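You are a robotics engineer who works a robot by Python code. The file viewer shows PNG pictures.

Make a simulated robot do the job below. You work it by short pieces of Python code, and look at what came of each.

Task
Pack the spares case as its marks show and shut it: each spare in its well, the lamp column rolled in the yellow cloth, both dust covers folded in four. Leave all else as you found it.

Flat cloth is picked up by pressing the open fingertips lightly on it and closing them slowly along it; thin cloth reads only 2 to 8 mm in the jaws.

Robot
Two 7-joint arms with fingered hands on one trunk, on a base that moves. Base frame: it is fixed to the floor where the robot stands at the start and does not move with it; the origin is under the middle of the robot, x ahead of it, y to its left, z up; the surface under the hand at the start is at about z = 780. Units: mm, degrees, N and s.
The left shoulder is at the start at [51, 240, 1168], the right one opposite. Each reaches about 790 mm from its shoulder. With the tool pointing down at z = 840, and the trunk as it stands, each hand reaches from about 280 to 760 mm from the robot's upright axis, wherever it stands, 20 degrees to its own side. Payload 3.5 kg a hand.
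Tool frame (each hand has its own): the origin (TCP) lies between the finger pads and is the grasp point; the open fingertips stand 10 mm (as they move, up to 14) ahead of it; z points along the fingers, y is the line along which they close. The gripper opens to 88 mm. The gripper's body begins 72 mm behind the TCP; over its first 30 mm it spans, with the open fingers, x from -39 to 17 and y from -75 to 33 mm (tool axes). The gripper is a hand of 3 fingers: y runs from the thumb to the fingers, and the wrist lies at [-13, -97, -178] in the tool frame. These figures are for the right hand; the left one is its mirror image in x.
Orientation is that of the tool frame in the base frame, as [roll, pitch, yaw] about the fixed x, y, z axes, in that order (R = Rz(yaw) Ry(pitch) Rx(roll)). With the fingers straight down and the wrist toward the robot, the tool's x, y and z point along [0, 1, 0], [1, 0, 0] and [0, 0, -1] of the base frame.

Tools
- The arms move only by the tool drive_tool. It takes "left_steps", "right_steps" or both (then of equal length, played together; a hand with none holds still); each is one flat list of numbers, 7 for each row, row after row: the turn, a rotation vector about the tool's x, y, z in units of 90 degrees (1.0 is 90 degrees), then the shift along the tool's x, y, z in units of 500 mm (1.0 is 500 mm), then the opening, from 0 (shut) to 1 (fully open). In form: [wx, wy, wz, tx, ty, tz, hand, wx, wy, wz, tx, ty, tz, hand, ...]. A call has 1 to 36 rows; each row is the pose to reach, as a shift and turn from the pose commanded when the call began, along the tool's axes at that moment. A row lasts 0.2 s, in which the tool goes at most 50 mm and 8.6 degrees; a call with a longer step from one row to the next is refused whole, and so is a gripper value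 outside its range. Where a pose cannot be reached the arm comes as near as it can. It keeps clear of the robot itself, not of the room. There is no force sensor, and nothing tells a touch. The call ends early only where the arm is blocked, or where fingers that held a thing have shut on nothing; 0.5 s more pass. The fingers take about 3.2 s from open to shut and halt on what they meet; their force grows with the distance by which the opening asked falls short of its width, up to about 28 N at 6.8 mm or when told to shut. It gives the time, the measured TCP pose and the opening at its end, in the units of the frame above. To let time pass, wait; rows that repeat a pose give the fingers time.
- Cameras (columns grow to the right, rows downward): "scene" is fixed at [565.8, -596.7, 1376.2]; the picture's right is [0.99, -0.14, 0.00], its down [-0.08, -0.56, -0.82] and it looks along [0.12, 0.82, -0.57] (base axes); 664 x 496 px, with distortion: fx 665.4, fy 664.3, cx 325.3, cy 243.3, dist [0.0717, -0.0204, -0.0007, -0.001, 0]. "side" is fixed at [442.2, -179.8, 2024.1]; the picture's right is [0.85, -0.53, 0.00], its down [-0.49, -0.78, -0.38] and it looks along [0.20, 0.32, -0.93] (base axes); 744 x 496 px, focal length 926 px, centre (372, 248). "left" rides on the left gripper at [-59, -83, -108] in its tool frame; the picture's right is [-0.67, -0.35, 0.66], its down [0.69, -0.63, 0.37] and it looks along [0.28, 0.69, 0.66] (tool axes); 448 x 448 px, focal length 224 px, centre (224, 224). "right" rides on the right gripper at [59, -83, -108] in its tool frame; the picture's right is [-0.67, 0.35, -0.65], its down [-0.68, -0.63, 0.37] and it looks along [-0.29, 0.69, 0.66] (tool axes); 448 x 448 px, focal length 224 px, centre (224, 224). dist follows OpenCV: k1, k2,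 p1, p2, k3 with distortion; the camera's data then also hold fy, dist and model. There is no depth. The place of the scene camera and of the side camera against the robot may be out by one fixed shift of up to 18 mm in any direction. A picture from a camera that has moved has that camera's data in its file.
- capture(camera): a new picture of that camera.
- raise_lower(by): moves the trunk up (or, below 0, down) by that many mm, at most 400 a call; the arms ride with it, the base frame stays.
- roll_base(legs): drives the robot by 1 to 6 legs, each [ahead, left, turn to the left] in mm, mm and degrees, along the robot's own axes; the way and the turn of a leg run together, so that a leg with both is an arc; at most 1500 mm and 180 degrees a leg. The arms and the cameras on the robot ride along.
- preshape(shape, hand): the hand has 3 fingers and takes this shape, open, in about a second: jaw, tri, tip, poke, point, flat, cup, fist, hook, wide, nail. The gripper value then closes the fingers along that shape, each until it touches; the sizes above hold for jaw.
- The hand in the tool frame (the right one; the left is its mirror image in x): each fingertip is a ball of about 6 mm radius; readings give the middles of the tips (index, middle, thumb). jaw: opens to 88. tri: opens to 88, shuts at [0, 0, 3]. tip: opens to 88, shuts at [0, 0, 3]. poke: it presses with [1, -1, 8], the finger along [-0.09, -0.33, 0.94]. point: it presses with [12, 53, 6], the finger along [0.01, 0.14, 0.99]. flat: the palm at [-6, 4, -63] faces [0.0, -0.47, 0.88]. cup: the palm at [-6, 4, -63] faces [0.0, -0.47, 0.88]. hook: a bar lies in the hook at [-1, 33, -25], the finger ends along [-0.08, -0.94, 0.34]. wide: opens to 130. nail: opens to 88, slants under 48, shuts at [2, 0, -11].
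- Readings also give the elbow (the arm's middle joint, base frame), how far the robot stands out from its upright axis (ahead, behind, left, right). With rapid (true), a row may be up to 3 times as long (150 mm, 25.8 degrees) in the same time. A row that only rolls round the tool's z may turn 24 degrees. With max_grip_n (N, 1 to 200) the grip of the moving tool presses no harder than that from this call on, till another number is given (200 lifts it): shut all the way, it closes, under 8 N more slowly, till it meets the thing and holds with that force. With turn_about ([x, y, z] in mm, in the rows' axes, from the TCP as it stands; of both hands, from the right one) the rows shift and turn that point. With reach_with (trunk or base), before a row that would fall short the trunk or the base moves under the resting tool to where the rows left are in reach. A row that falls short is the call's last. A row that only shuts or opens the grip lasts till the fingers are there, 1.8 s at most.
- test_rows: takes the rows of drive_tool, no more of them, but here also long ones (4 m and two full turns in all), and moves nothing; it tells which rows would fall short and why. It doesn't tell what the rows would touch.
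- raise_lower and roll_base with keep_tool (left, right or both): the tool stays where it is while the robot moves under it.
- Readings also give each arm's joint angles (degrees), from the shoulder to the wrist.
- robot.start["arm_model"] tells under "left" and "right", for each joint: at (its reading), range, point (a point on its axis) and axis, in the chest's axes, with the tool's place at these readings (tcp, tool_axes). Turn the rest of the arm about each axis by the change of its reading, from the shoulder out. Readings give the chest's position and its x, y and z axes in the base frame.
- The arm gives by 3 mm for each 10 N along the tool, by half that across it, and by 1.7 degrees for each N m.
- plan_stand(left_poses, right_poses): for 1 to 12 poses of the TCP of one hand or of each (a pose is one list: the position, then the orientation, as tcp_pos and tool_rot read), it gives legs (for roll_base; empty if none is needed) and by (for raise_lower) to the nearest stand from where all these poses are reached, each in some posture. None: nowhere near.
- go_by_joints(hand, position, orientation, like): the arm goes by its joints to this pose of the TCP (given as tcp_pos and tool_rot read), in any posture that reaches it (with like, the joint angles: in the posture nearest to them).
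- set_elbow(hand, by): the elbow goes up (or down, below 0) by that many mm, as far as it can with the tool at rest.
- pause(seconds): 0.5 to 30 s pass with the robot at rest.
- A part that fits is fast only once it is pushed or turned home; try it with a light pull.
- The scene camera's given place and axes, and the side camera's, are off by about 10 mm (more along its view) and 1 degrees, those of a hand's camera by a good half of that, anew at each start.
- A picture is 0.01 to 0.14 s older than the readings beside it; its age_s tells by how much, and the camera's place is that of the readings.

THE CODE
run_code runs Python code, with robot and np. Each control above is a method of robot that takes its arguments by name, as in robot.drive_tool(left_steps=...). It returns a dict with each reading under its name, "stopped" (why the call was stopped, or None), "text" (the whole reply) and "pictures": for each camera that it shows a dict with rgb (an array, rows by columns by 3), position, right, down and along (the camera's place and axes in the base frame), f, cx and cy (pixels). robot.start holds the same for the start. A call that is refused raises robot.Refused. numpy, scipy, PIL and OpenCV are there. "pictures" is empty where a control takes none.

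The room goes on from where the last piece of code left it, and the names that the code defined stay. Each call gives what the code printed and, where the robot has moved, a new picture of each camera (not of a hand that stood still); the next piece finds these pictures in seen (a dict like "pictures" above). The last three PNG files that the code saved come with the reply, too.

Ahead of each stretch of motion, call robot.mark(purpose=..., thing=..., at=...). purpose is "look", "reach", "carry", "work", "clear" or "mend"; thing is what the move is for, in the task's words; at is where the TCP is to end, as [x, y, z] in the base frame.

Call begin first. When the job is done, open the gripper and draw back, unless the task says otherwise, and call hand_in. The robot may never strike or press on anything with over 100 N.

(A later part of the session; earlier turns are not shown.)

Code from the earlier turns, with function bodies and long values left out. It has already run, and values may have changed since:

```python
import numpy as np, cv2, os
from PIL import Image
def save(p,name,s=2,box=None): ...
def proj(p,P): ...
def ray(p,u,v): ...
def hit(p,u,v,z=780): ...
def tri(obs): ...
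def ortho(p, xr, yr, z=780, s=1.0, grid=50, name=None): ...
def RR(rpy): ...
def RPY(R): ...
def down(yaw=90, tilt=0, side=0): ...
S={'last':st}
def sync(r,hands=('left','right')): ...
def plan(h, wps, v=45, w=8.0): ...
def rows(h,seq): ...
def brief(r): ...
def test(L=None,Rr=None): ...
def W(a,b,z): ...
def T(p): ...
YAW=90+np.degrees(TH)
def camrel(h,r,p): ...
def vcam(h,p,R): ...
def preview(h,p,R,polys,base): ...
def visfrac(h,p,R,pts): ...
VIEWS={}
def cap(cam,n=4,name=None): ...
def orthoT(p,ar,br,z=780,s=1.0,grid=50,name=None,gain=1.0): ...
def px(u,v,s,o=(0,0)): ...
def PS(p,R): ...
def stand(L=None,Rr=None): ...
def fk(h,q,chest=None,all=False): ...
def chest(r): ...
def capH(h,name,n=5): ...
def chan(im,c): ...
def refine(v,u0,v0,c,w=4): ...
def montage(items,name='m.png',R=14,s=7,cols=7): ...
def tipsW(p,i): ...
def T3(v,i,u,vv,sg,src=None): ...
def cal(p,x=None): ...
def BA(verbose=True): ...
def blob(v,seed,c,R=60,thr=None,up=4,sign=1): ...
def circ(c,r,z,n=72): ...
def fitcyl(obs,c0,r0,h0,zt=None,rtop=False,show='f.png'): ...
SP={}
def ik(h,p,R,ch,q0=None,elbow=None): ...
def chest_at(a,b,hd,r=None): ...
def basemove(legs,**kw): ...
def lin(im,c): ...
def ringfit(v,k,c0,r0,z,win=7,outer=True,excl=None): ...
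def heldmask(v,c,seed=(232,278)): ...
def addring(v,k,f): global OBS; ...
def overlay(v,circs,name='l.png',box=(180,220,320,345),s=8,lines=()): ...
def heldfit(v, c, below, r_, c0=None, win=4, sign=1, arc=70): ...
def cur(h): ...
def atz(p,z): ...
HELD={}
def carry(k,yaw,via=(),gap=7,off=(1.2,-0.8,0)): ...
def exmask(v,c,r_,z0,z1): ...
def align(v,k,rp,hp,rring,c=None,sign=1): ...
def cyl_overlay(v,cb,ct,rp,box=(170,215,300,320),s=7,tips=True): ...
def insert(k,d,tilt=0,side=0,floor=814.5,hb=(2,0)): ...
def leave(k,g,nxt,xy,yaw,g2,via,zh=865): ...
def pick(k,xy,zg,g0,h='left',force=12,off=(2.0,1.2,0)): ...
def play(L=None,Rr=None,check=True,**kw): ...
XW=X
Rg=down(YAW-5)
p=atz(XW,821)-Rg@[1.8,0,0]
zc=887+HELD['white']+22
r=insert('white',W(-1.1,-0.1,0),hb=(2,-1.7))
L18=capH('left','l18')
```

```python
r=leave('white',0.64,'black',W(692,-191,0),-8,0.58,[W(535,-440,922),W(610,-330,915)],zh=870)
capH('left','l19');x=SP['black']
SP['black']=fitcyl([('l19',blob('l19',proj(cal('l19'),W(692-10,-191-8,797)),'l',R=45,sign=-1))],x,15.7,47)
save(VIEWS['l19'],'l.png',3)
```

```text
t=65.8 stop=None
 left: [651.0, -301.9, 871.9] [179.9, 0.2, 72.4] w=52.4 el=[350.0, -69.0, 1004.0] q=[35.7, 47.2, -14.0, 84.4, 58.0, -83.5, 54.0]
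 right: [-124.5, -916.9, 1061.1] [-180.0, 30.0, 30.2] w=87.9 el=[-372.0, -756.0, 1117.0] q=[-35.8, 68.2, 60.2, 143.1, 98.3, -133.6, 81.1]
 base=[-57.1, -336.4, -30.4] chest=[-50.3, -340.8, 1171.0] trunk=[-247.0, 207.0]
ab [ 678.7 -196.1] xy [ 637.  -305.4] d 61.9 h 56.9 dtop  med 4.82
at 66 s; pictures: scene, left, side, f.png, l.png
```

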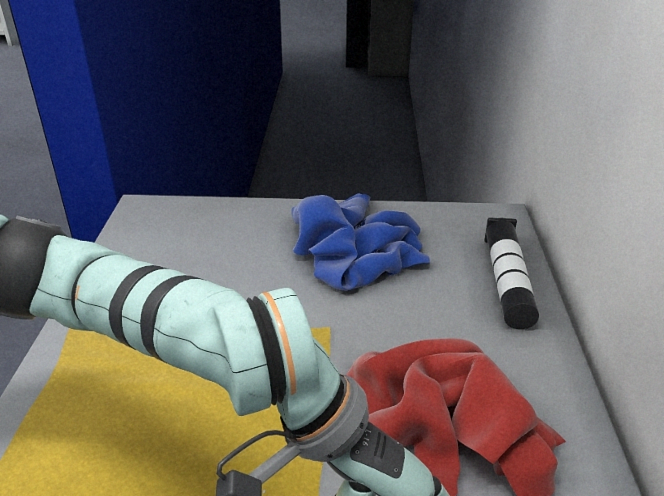

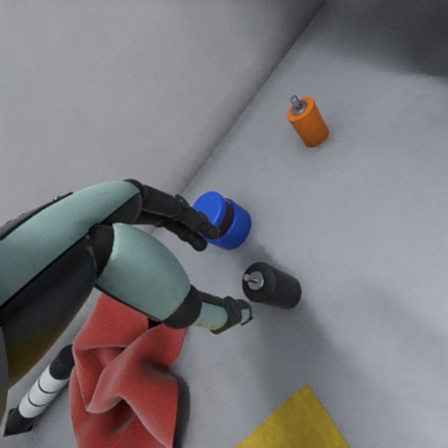

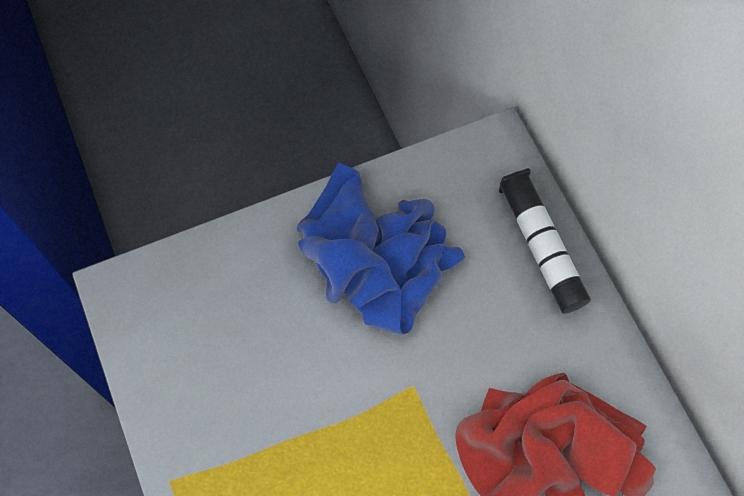

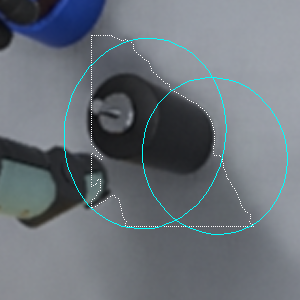

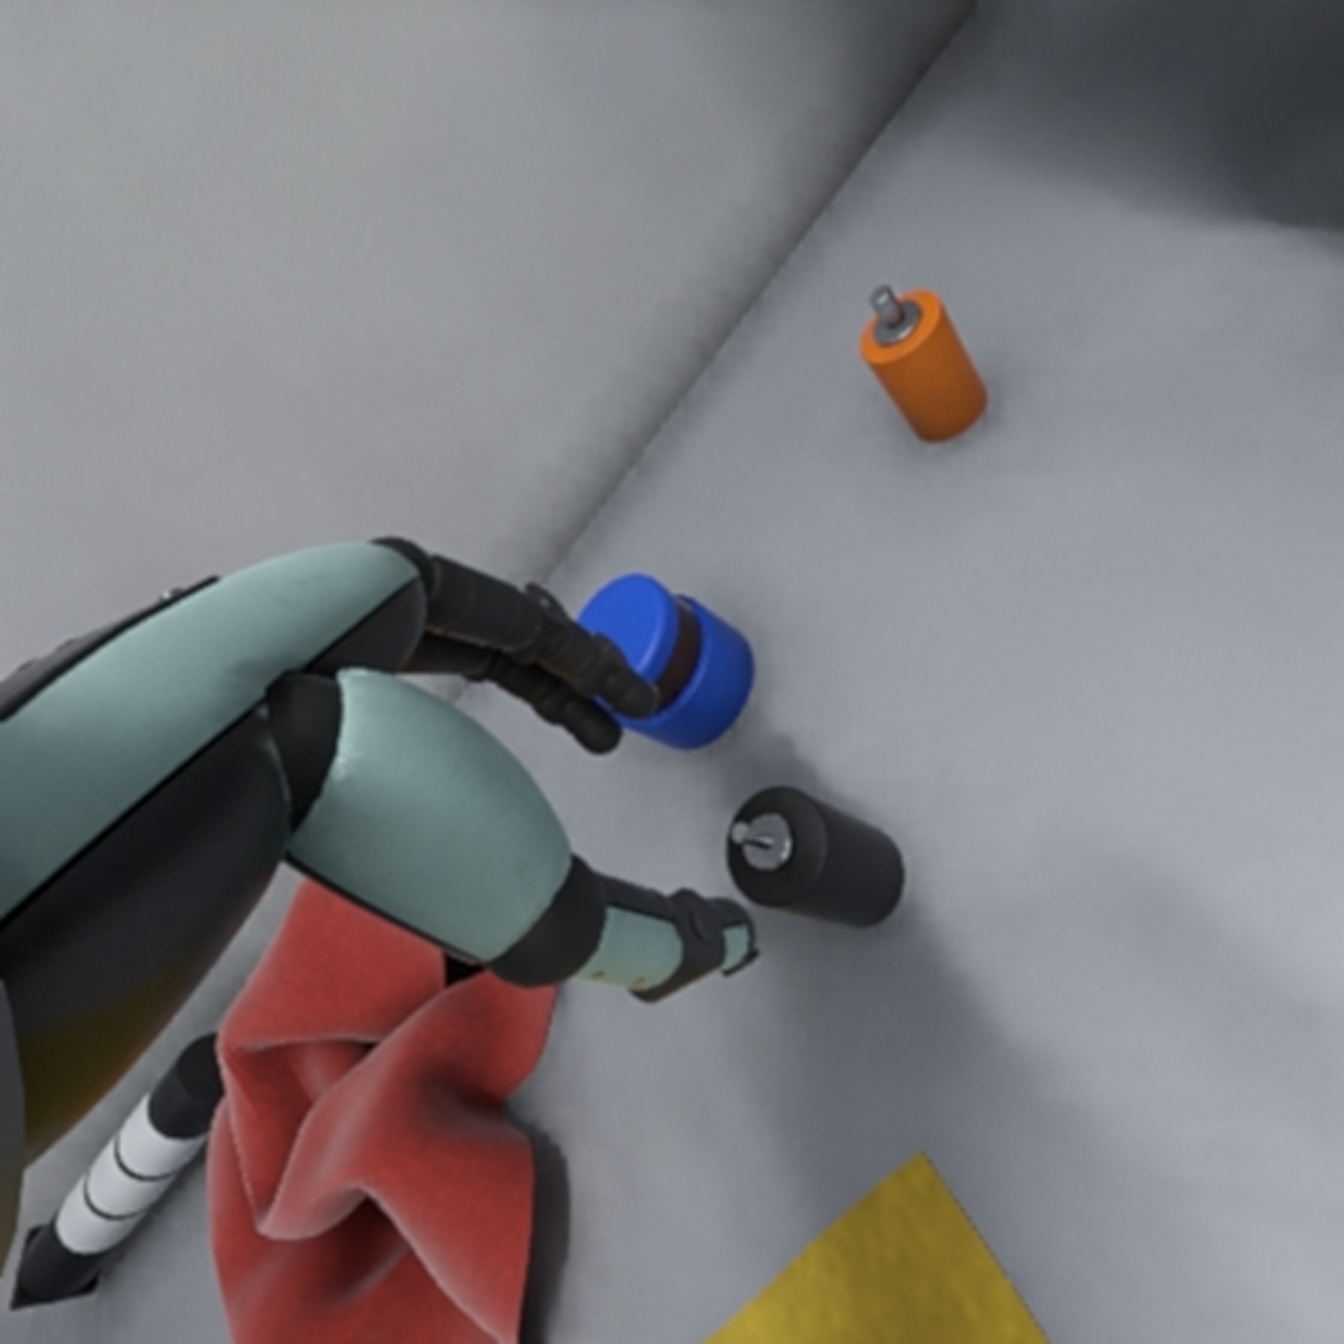

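```python
g=chan(VIEWS['l19']['rgb'],'l');thr=-(g[293,285]+g[312,292])/2;print(g[293,285],g[312,292])
SP['black']=fitcyl([('l19',blob('l19',(285,292),'l',R=50,sign=-1,thr=thr))],W(692,-191,0),15.7,47,show=None);f1=S['fit']
SP['orange']=fitcyl([('l19',blob('l19',(313,128),'o',R=40))],W(791,-336,0),13.5,45,show=None);f2=S['fit']
fitcyl([('l19',blob('l19',(313,128),'o',R=40)),('l11',blob('l11',(214,204),'o',R=30))],W(791,-336,0),13.5,45,show=None)
o=[overlay(v,[(W(800,-192,0),27.5,779.3,(0,255,255)),(W(800,-192,0),27.5,803,(0,255,255)),(W(800,-192,0),26,822,(255,255,0)),(W(800,-192,0),26,832,(255,255,0))],None,box=(u-35,vv-35,u+35,vv+35),s=8) for v,u,vv in(('l19',222,220),('l17',98,318),('l3',375,36))]
Image.fromarray(np.hstack(o)).save('o.png');Image.fromarray(np.hstack([f1,f2])).save('f.png')
```

```text
43.0 86.0
ab [ 692.1 -190.8] xy [ 651.2 -302.5] d 31.7 h 45.9 dtop  med 0.24
ab [ 787.9 -335.6] xy [ 721.7 -461. ] d 27.9 h 44.9 dtop  med 0.23
ab [ 788.1 -335.5] xy [ 721.9 -461. ] d 27.5 h 45.4 dtop  med 0.34
at 66 s; pictures: o.png, f.png
```

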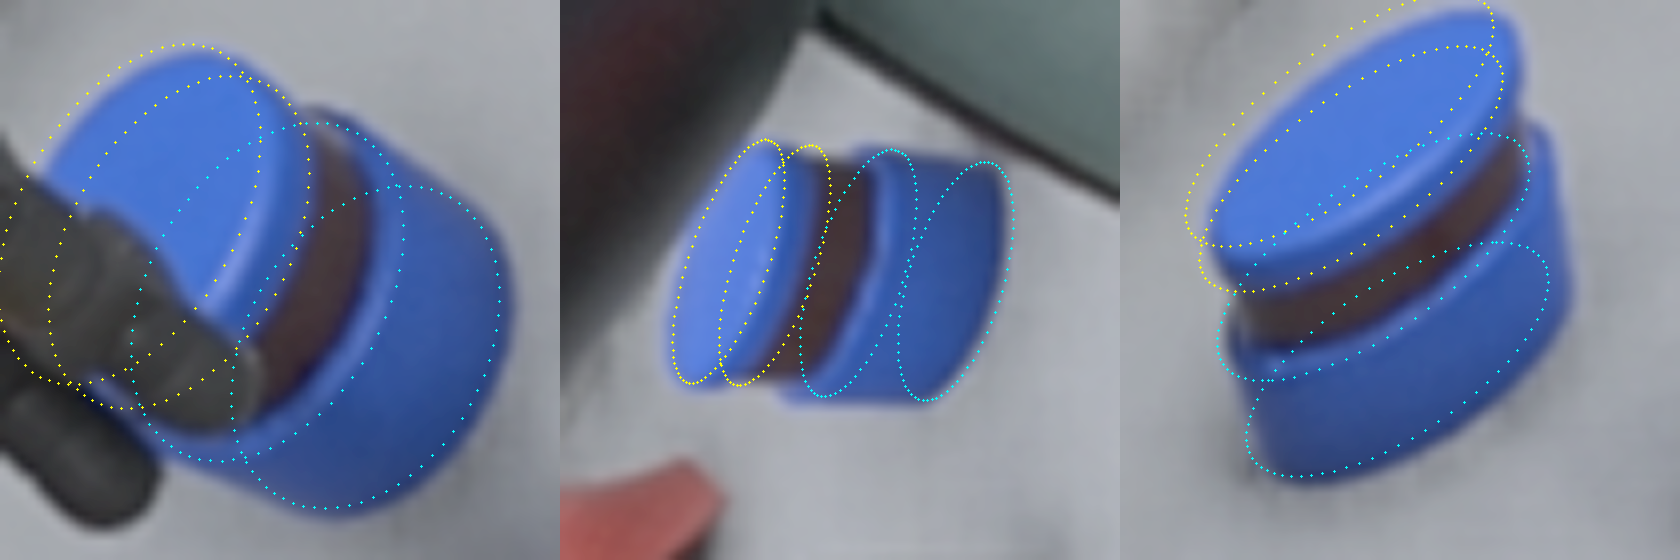

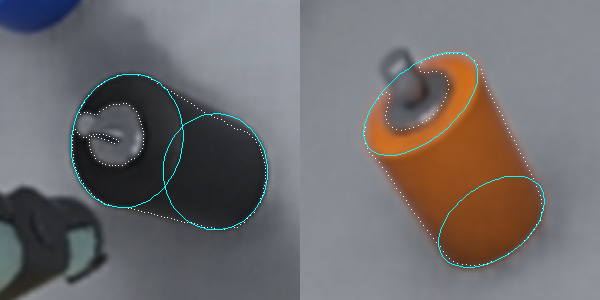

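```python
r=pick('black',SP['black'],819.5,0.55,off=(2,0.3,0))
capH('left','l20')
if r['left_grip_width']>15:
    zc=887+HELD['black']+22
    r=carry('black',-42,via=[(W(620,-270,zc-30),down(YAW-18),0),(W(530,-380,zc),down(YAW-28),0),(W(420,-510,zc),down(YAW-38),0)],off=(2,0.3,0))
    capH('left','l21');print(r['left_fingertips']);d=align('l21','black',15.8,46,24.5,sign=-1)
```

```text
grip 25.8 [[-5.3, 15.6, 3.2], [9.3, 15.8, 3.6], [0.2, -21.9, 2.2]] below 41.712736782337174 [650.7, -303.9, 820.5]
t=73.1 stop=None
 left: [255.5, -622.6, 887.5] [179.9, -0.1, 38.5] w=24.4 el=[325.0, -287.0, 992.0] q=[57.9, 13.0, -60.6, 106.5, 57.3, -113.6, 99.8]
 right: [-124.9, -917.6, 1060.7] [-179.9, 30.0, 30.3] w=87.9 el=[-372.0, -755.9, 1118.0] q=[-35.9, 68.4, 60.3, 143.2, 98.5, -133.6, 81.4]
 base=[-57.1, -336.4, -30.4] chest=[-51.1, -342.2, 1170.9] trunk=[-247.0, 207.0]
[[-5.3, 15.6, 3.2], [9.3, 15.8, 3.6], [0.1, -22.4, 1.9]]
held: tool [ 3.8 -1.4 41.7] ab [ 356.3 -568.1  845.8] n 17
well [ 356.21 -571.76  838.5 ] (np.float64(24.674906351420855), np.float64(0.6333333333333333)) BA [ 356.22 -570.56  839.9 ] delta ab [-0.14 -3.64]
at 73 s; pictures: scene, left, side, l.png
```

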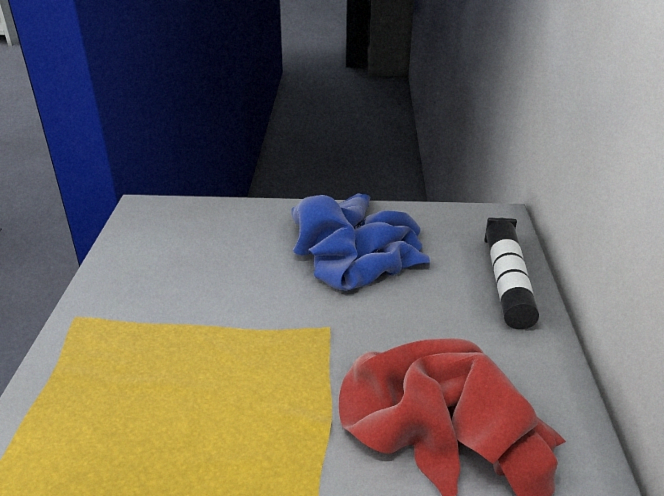

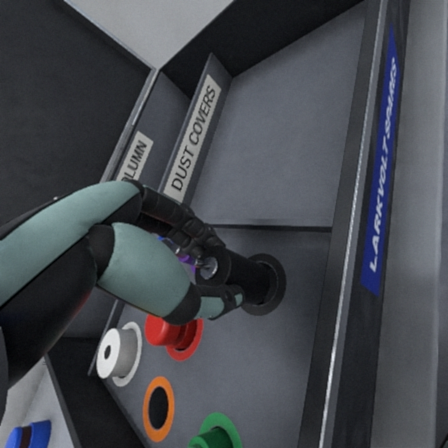

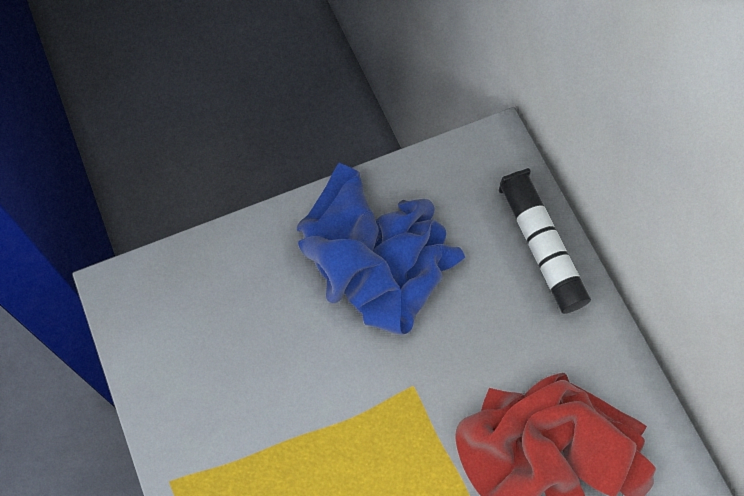

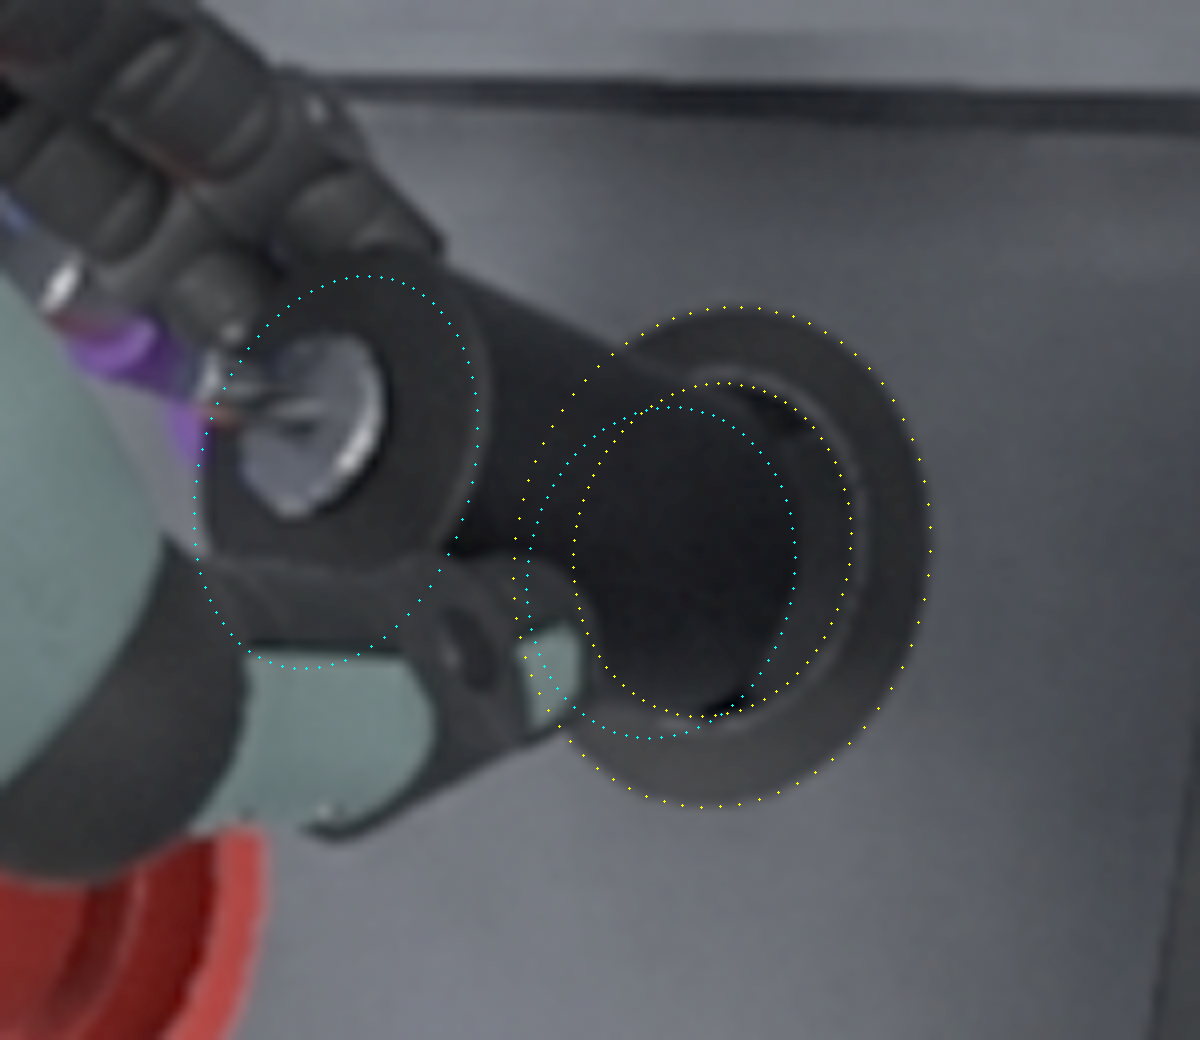

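```python
p20,p21=VIEWS['l20'],VIEWS['l21']
hb=heldfit('l20','l',HELD['black'],15.8,c0=p20['tcp']+p20['Rt']@[2,.3,0],sign=-1,win=2.5,arc=60)
t=p20['Rt'].T@(hb-p20['tcp']);hb2=p21['tcp']+p21['Rt']@t
def bright(v):
    VIEWS[v+'B']=dict(VIEWS[v],rgb=np.clip(VIEWS[v]['rgb']*2.5,0,255).astype(np.uint8));return v+'B'
Image.fromarray(np.hstack([cyl_overlay(bright('l20'),hb,hb+[0,0,46],15.8,tips=False),cyl_overlay(bright('l21'),hb2,hb2+[0,0,46],15.8,tips=False)])).save('f.png')
d=W(356.2,-571.6,0)-hb2;print(T(d))
```

```text
held: tool [ 2.1 -0.3 41.7] ab [ 691.9 -190.4  778.8] n 60
[   0.21   -1.49 -845.8 ]
at 73 s; pictures: f.png
```

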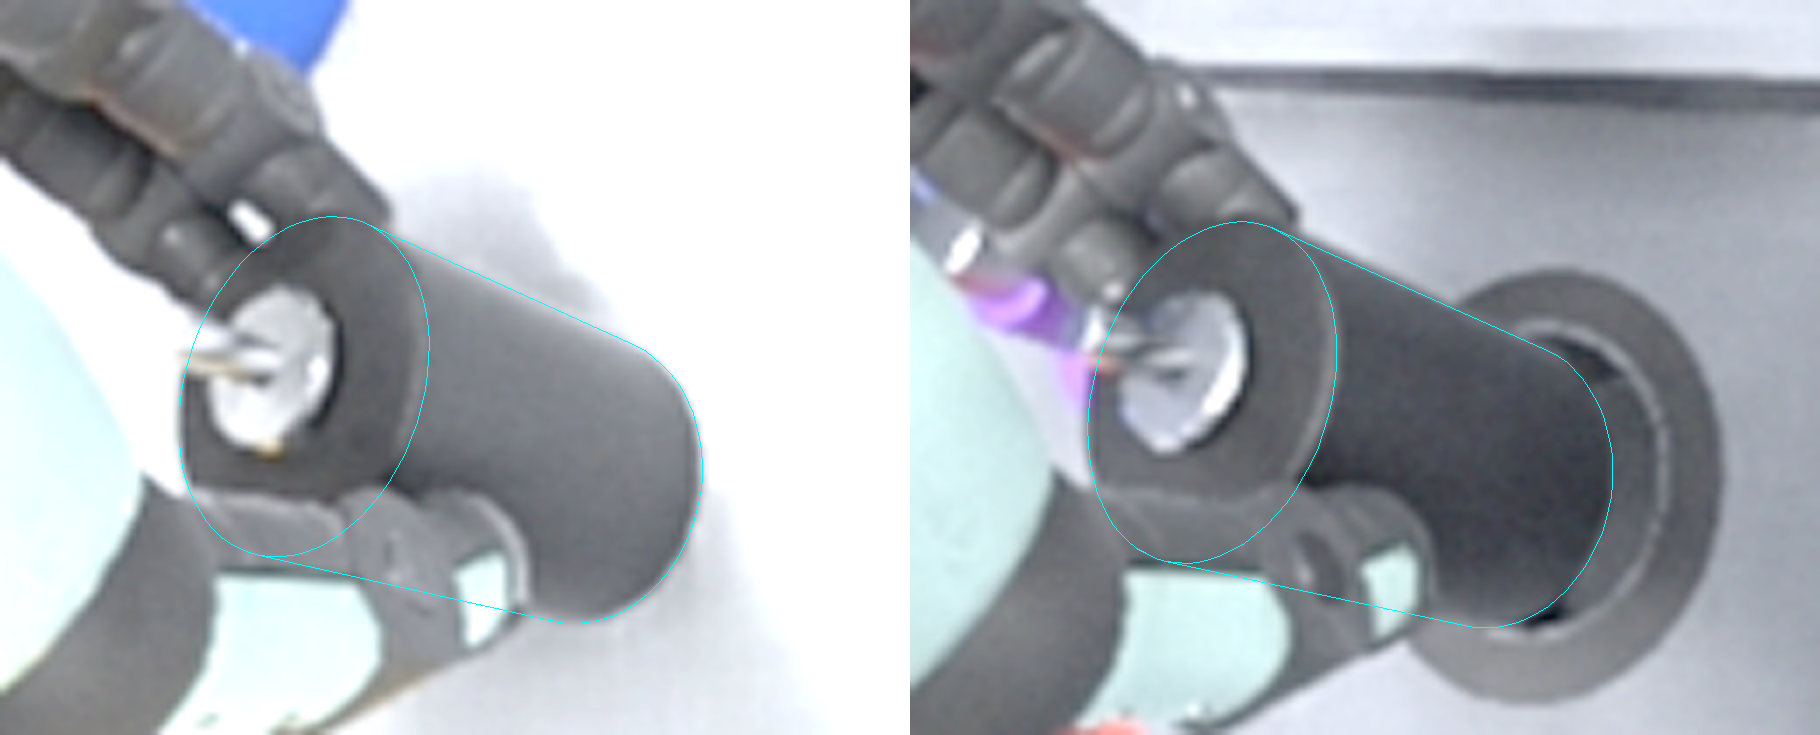

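```python
r=insert('black',d,hb=(2,-.3))
capH('left','l22');print(r['left_fingertips']);save(VIEWS[bright('l22')],'l.png',3)
```

```text
t=74.6 stop=None
 left: [255.4, -623.4, 856.5] [179.9, 0.0, 38.5] w=24.4 el=[320.0, -280.0, 982.0] q=[55.9, 13.1, -63.5, 103.7, 51.7, -107.3, 97.6]
 right: [-124.8, -917.7, 1060.6] [-179.9, 30.0, 30.3] w=87.9 el=[-372.0, -755.9, 1118.0] q=[-35.9, 68.4, 60.3, 143.2, 98.5, -133.6, 81.4]
 base=[-57.1, -336.4, -30.4] chest=[-51.0, -342.2, 1170.9] trunk=[-247.0, 207.0]
[[-3.6, 15.9, 2.6], [9.3, 15.8, 3.6], [0.1, -22.4, 1.9]]
at 75 s; pictures: scene, left, side, l.png
```

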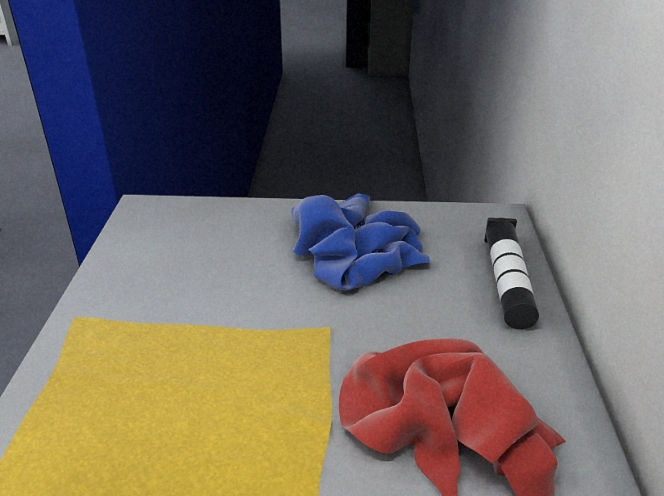

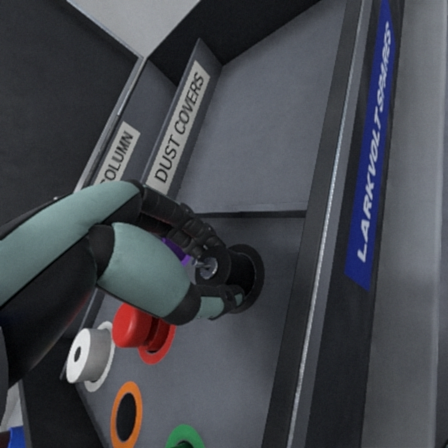

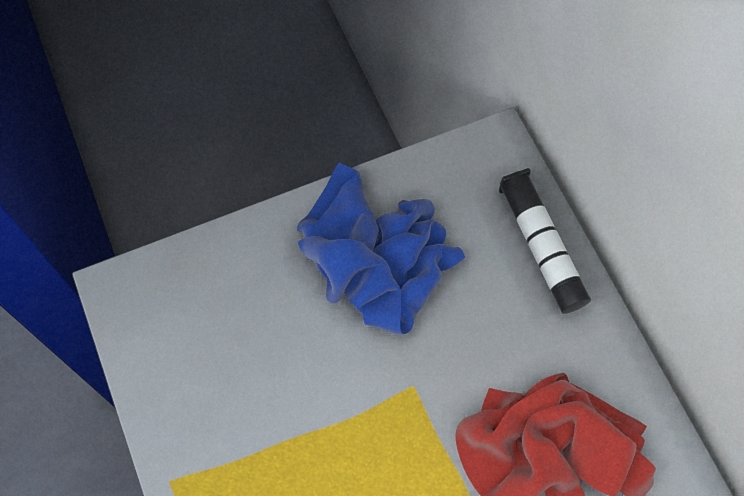

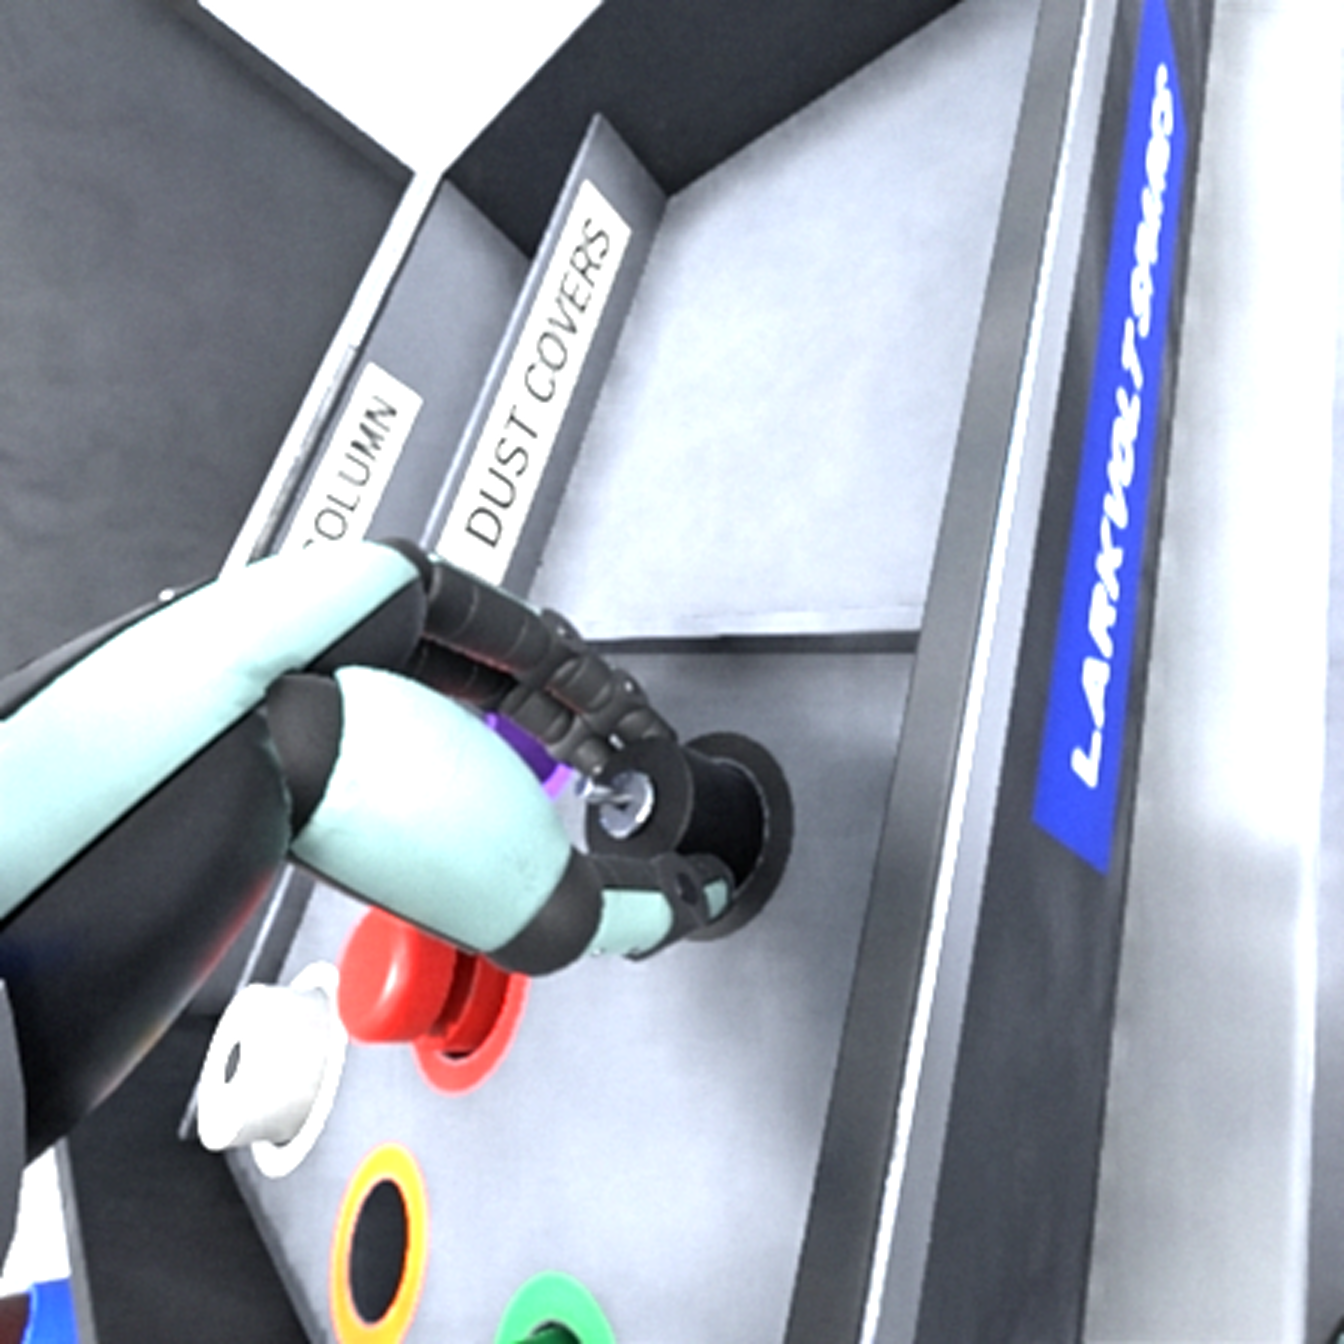

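```python
for k,xy,z,yaws in(('blue',W(798,-194,0),828,(-5,-15)),('orange',W(788,-335.5,0),819,(-10,-20,-28))):
  for yaw in yaws:
    s=plan('left',[(atz(cur('left'),925),None,None),(W(600,-380,925),down(YAW+yaw),None),(atz(xy,868),None,None),(atz(xy,z),None,None)])
    print(k,yaw,robot.test_rows(left_steps=rows('left',s))['text'].split('left fingertips')[0])
```

```text
blue -5 every row is in reach

blue -15 every row is in reach

orange -10 left hand would fall short: row 16 (row 16: the arm is stretched; short by 25.0 mm and 0.0 degrees; the last pose is in reach with the trunk moved by -100.0 mm; with reach_with the robot looks for a place from which the rows are in reach)

orange -20 left hand would fall short: row 15, 16 (row 15: the arm is stretched; short by 9.0 mm and 0.0 degrees; the last pose is in reach with the trunk moved by -100.0 mm; with reach_with the robot looks for a place from which the rows are in reach)

orange -28 left hand would fall short: row 15, 16 (row 15: the arm is stretched; short by 24.0 mm and 0.0 degrees; the last pose is in reach with the trunk moved by -100.0 mm; with reach_with the robot looks for a place from which the rows are in reach)
at 75 s; pictures: scene, side
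```

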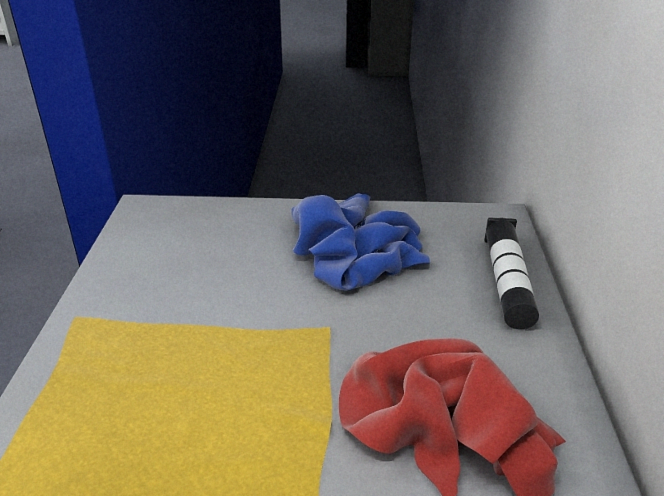

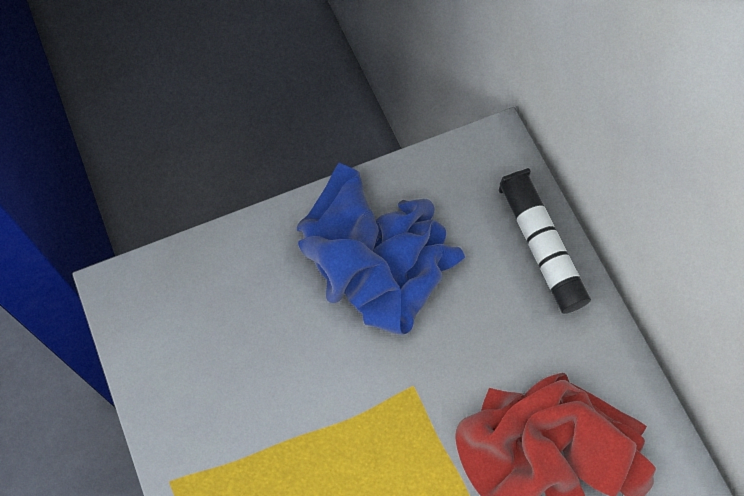

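```python
r=leave('black',0.48,'blue',W(797,-194,0),-8,0.85,[W(400,-530,930),W(620,-330,950)],zh=953)
def trunk(by,**kw):
    r=robot.raise_lower(by=float(by),**kw);S['last']=r;sync(r);brief(r);print(r['chest axes'],r['stands out'],r['stopped']);return r
r=trunk(-80)
capH('left','l23');save(VIEWS['l23'],'l.png',3)
```

```text
t=80.6 stop=None
 left: [754.2, -321.8, 955.1] [179.9, 0.3, 72.4] w=75.0 el=[411.0, -145.0, 1101.0] q=[64.1, 48.0, -26.6, 48.9, 68.1, -75.5, 37.7]
 right: [-124.4, -916.9, 1061.0] [-179.9, 30.0, 30.3] w=87.9 el=[-372.0, -756.0, 1117.0] q=[-35.8, 68.1, 60.4, 143.1, 98.4, -133.6, 81.1]
 base=[-57.1, -336.4, -30.4] chest=[-49.7, -341.1, 1170.6] trunk=[-247.0, 207.0]
t=82.1 stop=None
 left: [752.8, -321.1, 877.1] [179.9, -0.1, 72.4] w=75.0 el=[425.0, -135.0, 980.0] q=[59.9, 49.4, -12.1, 64.5, 64.7, -87.9, 43.7]
 right: [-116.1, -921.8, 967.6] [-176.9, 31.6, 31.6] w=87.9 el=[-372.0, -739.0, 1138.0] q=[-66.6, 71.9, 78.9, 144.3, 88.8, -106.4, 77.3]
 base=[-57.1, -336.4, -30.4] chest=[-23.1, -356.3, 1085.8] trunk=[-167.0, 287.0]
[[0.8424, -0.4925, -0.2188], [0.5047, 0.8633, 0.0001], [0.1888, -0.1105, 0.9758]] [750.0, 250.0, 490.0, 580.0] None
at 82 s; pictures: scene, right, left, side, l.png
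```

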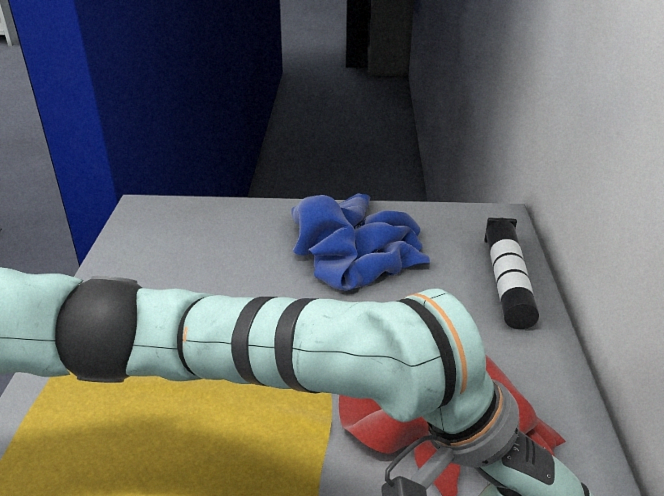

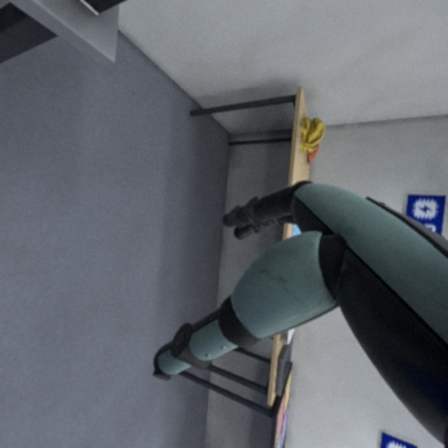

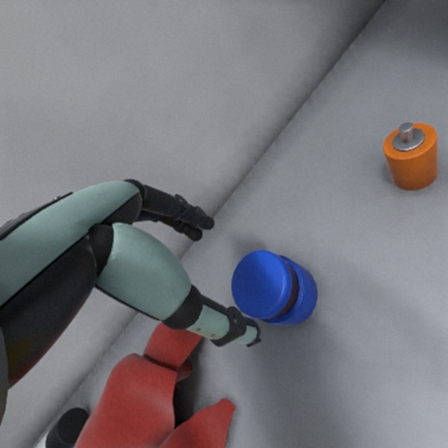

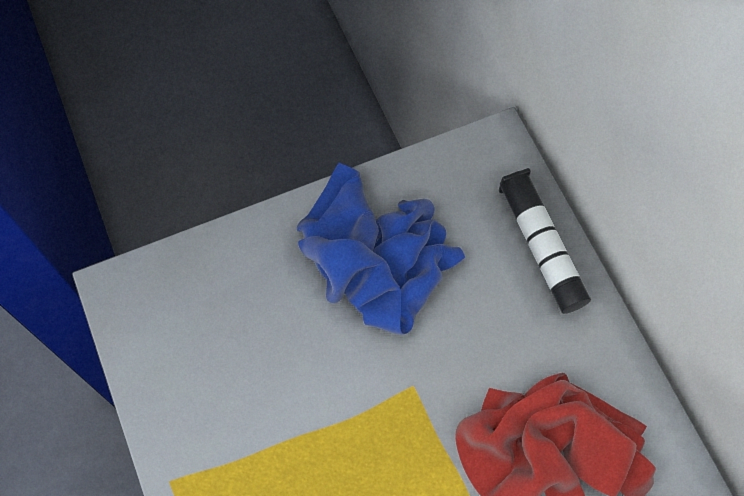

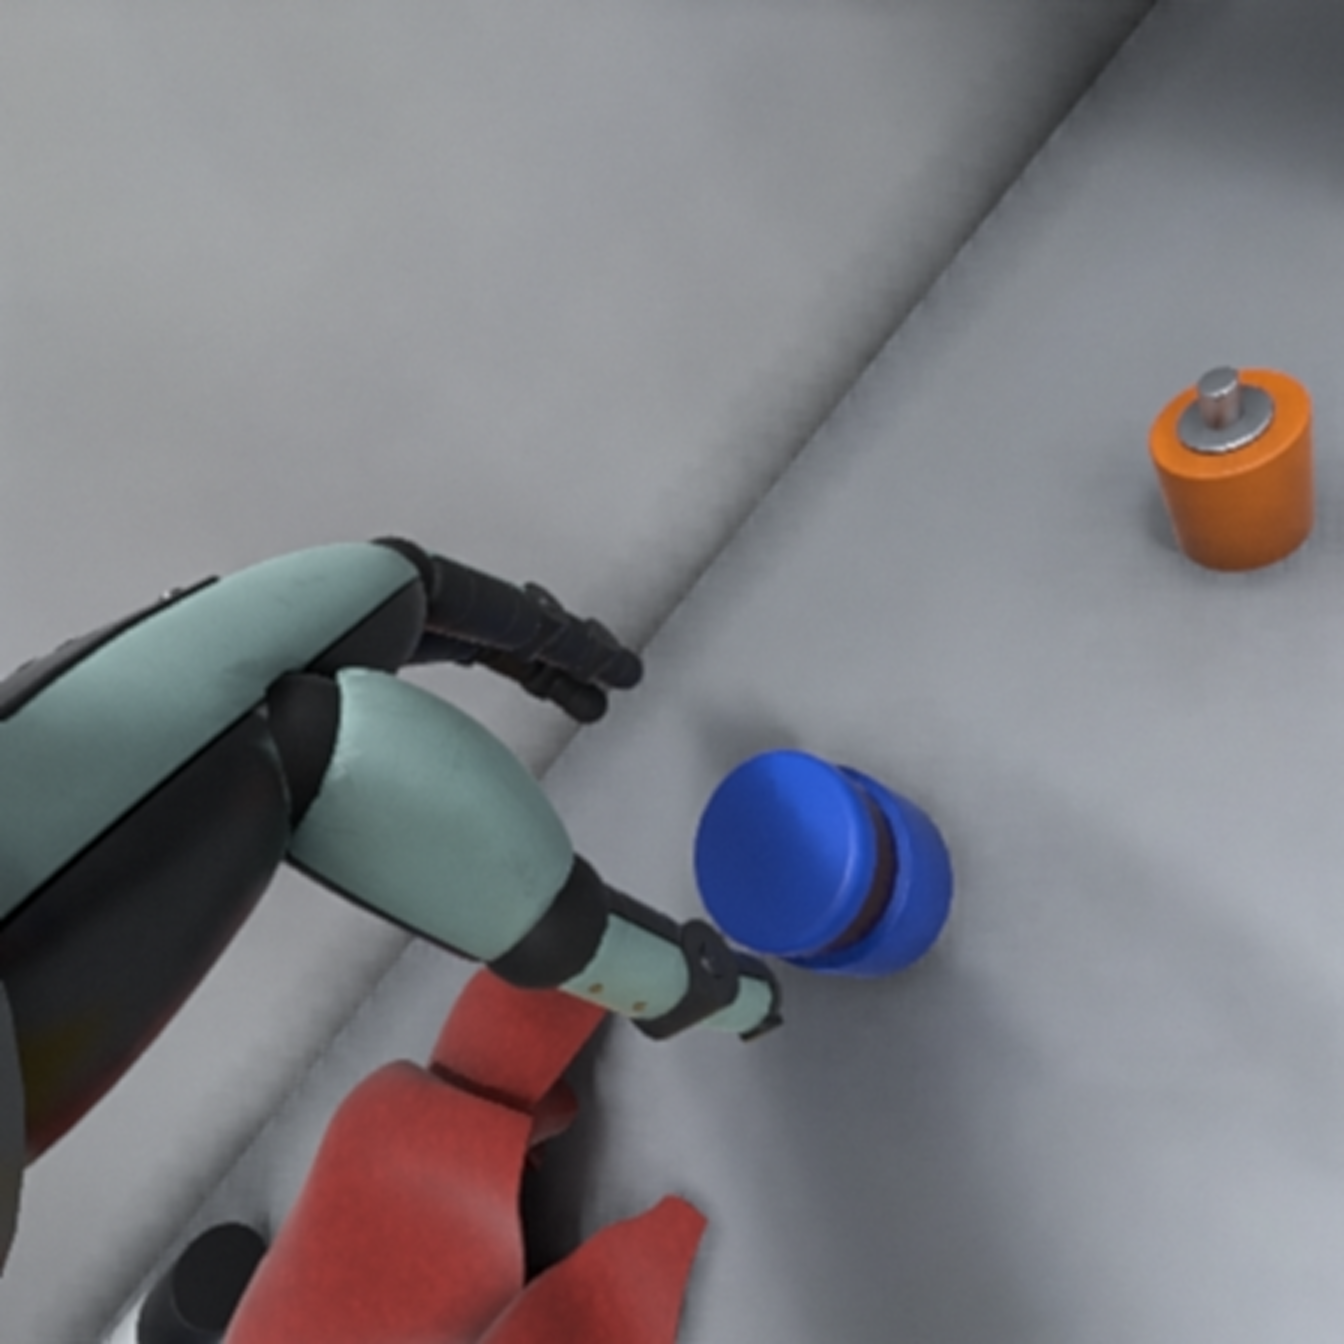

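```python
p=VIEWS['l23'];hb=heldfit('l23','b',p['tcp'][2]-779.3,28,c0=W(797,-194,0),win=5,arc=75)
cs=lambda hb:[(hb,28,779.3,(0,255,255)),(hb,28,807,(0,255,255)),(hb,25.5,821,(255,255,0)),(hb,25.5,831,(255,255,0))]
o=[overlay(v,cs(hb),None,box=(u-w,vv-w,u+w,vv+w),s=280//w) for v,u,vv,w in(('l23',274,288,56),('l19',222,220,35),('l17',98,318,35))]
Image.fromarray(np.hstack(o)).save('o.png');XB=hb
fitcyl([('l23',blob('l23',(412,165),'o',R=45)),('l19',blob('l19',(313,128),'o',R=40))],W(788,-336,0),13.5,45)
```

```text
held: tool [ 0.1 -0.4 97.8] ab [ 795.2 -192.1  779.3] n 52
ab [ 785.6 -334.9] xy [ 719.6 -459.9] d 27.3 h 46.3 dtop  med 0.46
at 82 s; pictures: o.png, f.png
```

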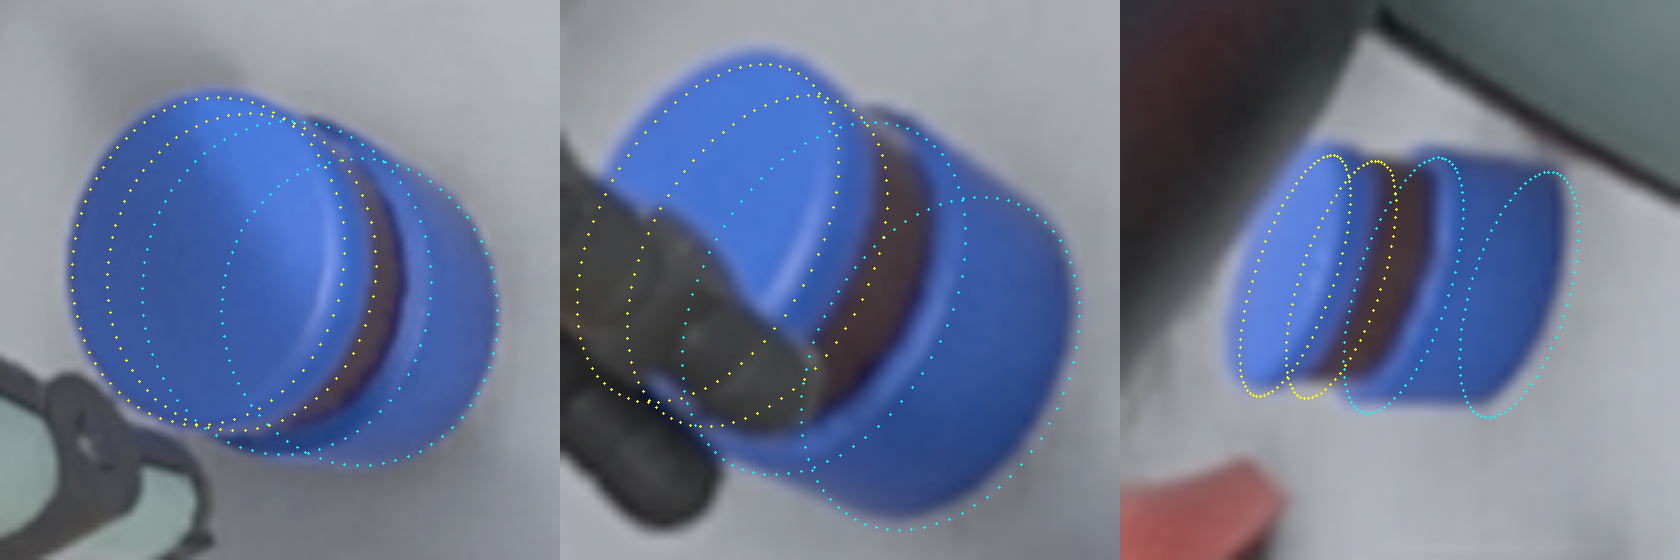

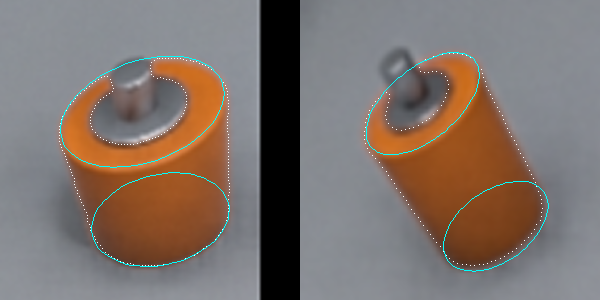

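```python
r=pick('blue',W(795.8,-192.6,0),819.5,0.82,off=(2,-2,0),force=14)
capH('left','l24');print(r['left_elbow'])
if r['left_grip_width']>35:
    zc=887+HELD['blue']+22
    r=carry('blue',-35,via=[(W(700,-270,zc-35),down(YAW-18),0),(W(610,-360,zc),down(YAW-26),0),(W(540,-500,zc),down(YAW-33),0)],off=(2,-2,0))
    capH('left','l25');print(r['left_fingertips']);d=align('l25','blue',28,28,37.7)
```

```text
grip 43.7 [[-4.9, 23.9, 3.0], [9.0, 25.0, 3.8], [-0.9, -33.2, 3.1]] below 39.212736782337174 [755.3, -324.8, 818.0]
[417.0, -140.0, 958.0]
OFF left [ 1.3 -2.1 -0.6] 0.2
t=89.5 stop=None
 left: [414.5, -651.4, 883.1] [-180.0, 0.1, 45.7] w=43.1 el=[387.0, -308.0, 955.0] q=[72.4, 19.3, -43.3, 94.2, 66.7, -113.6, 88.2]
 right: [-116.0, -923.3, 966.3] [-176.8, 31.6, 31.7] w=87.9 el=[-371.0, -740.0, 1139.0] q=[-66.6, 72.3, 78.6, 144.2, 88.7, -106.5, 77.6]
 base=[-57.1, -336.4, -30.4] chest=[-23.7, -357.8, 1086.3] trunk=[-167.0, 287.0]
[[-5.7, 23.0, 3.3], [9.0, 25.0, 3.8], [1.0, -32.9, 1.7]]
held: tool [ 3.  -2.8 39.2] ab [ 515.7 -570.   843.9] n 55
well [ 514.34 -569.37  838.5 ] (np.float64(37.72204708012268), np.float64(0.425)) BA [ 514.25 -569.38  838.85] delta ab [-1.34  0.66]
at 89 s; pictures: scene, left, side, l.png
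```

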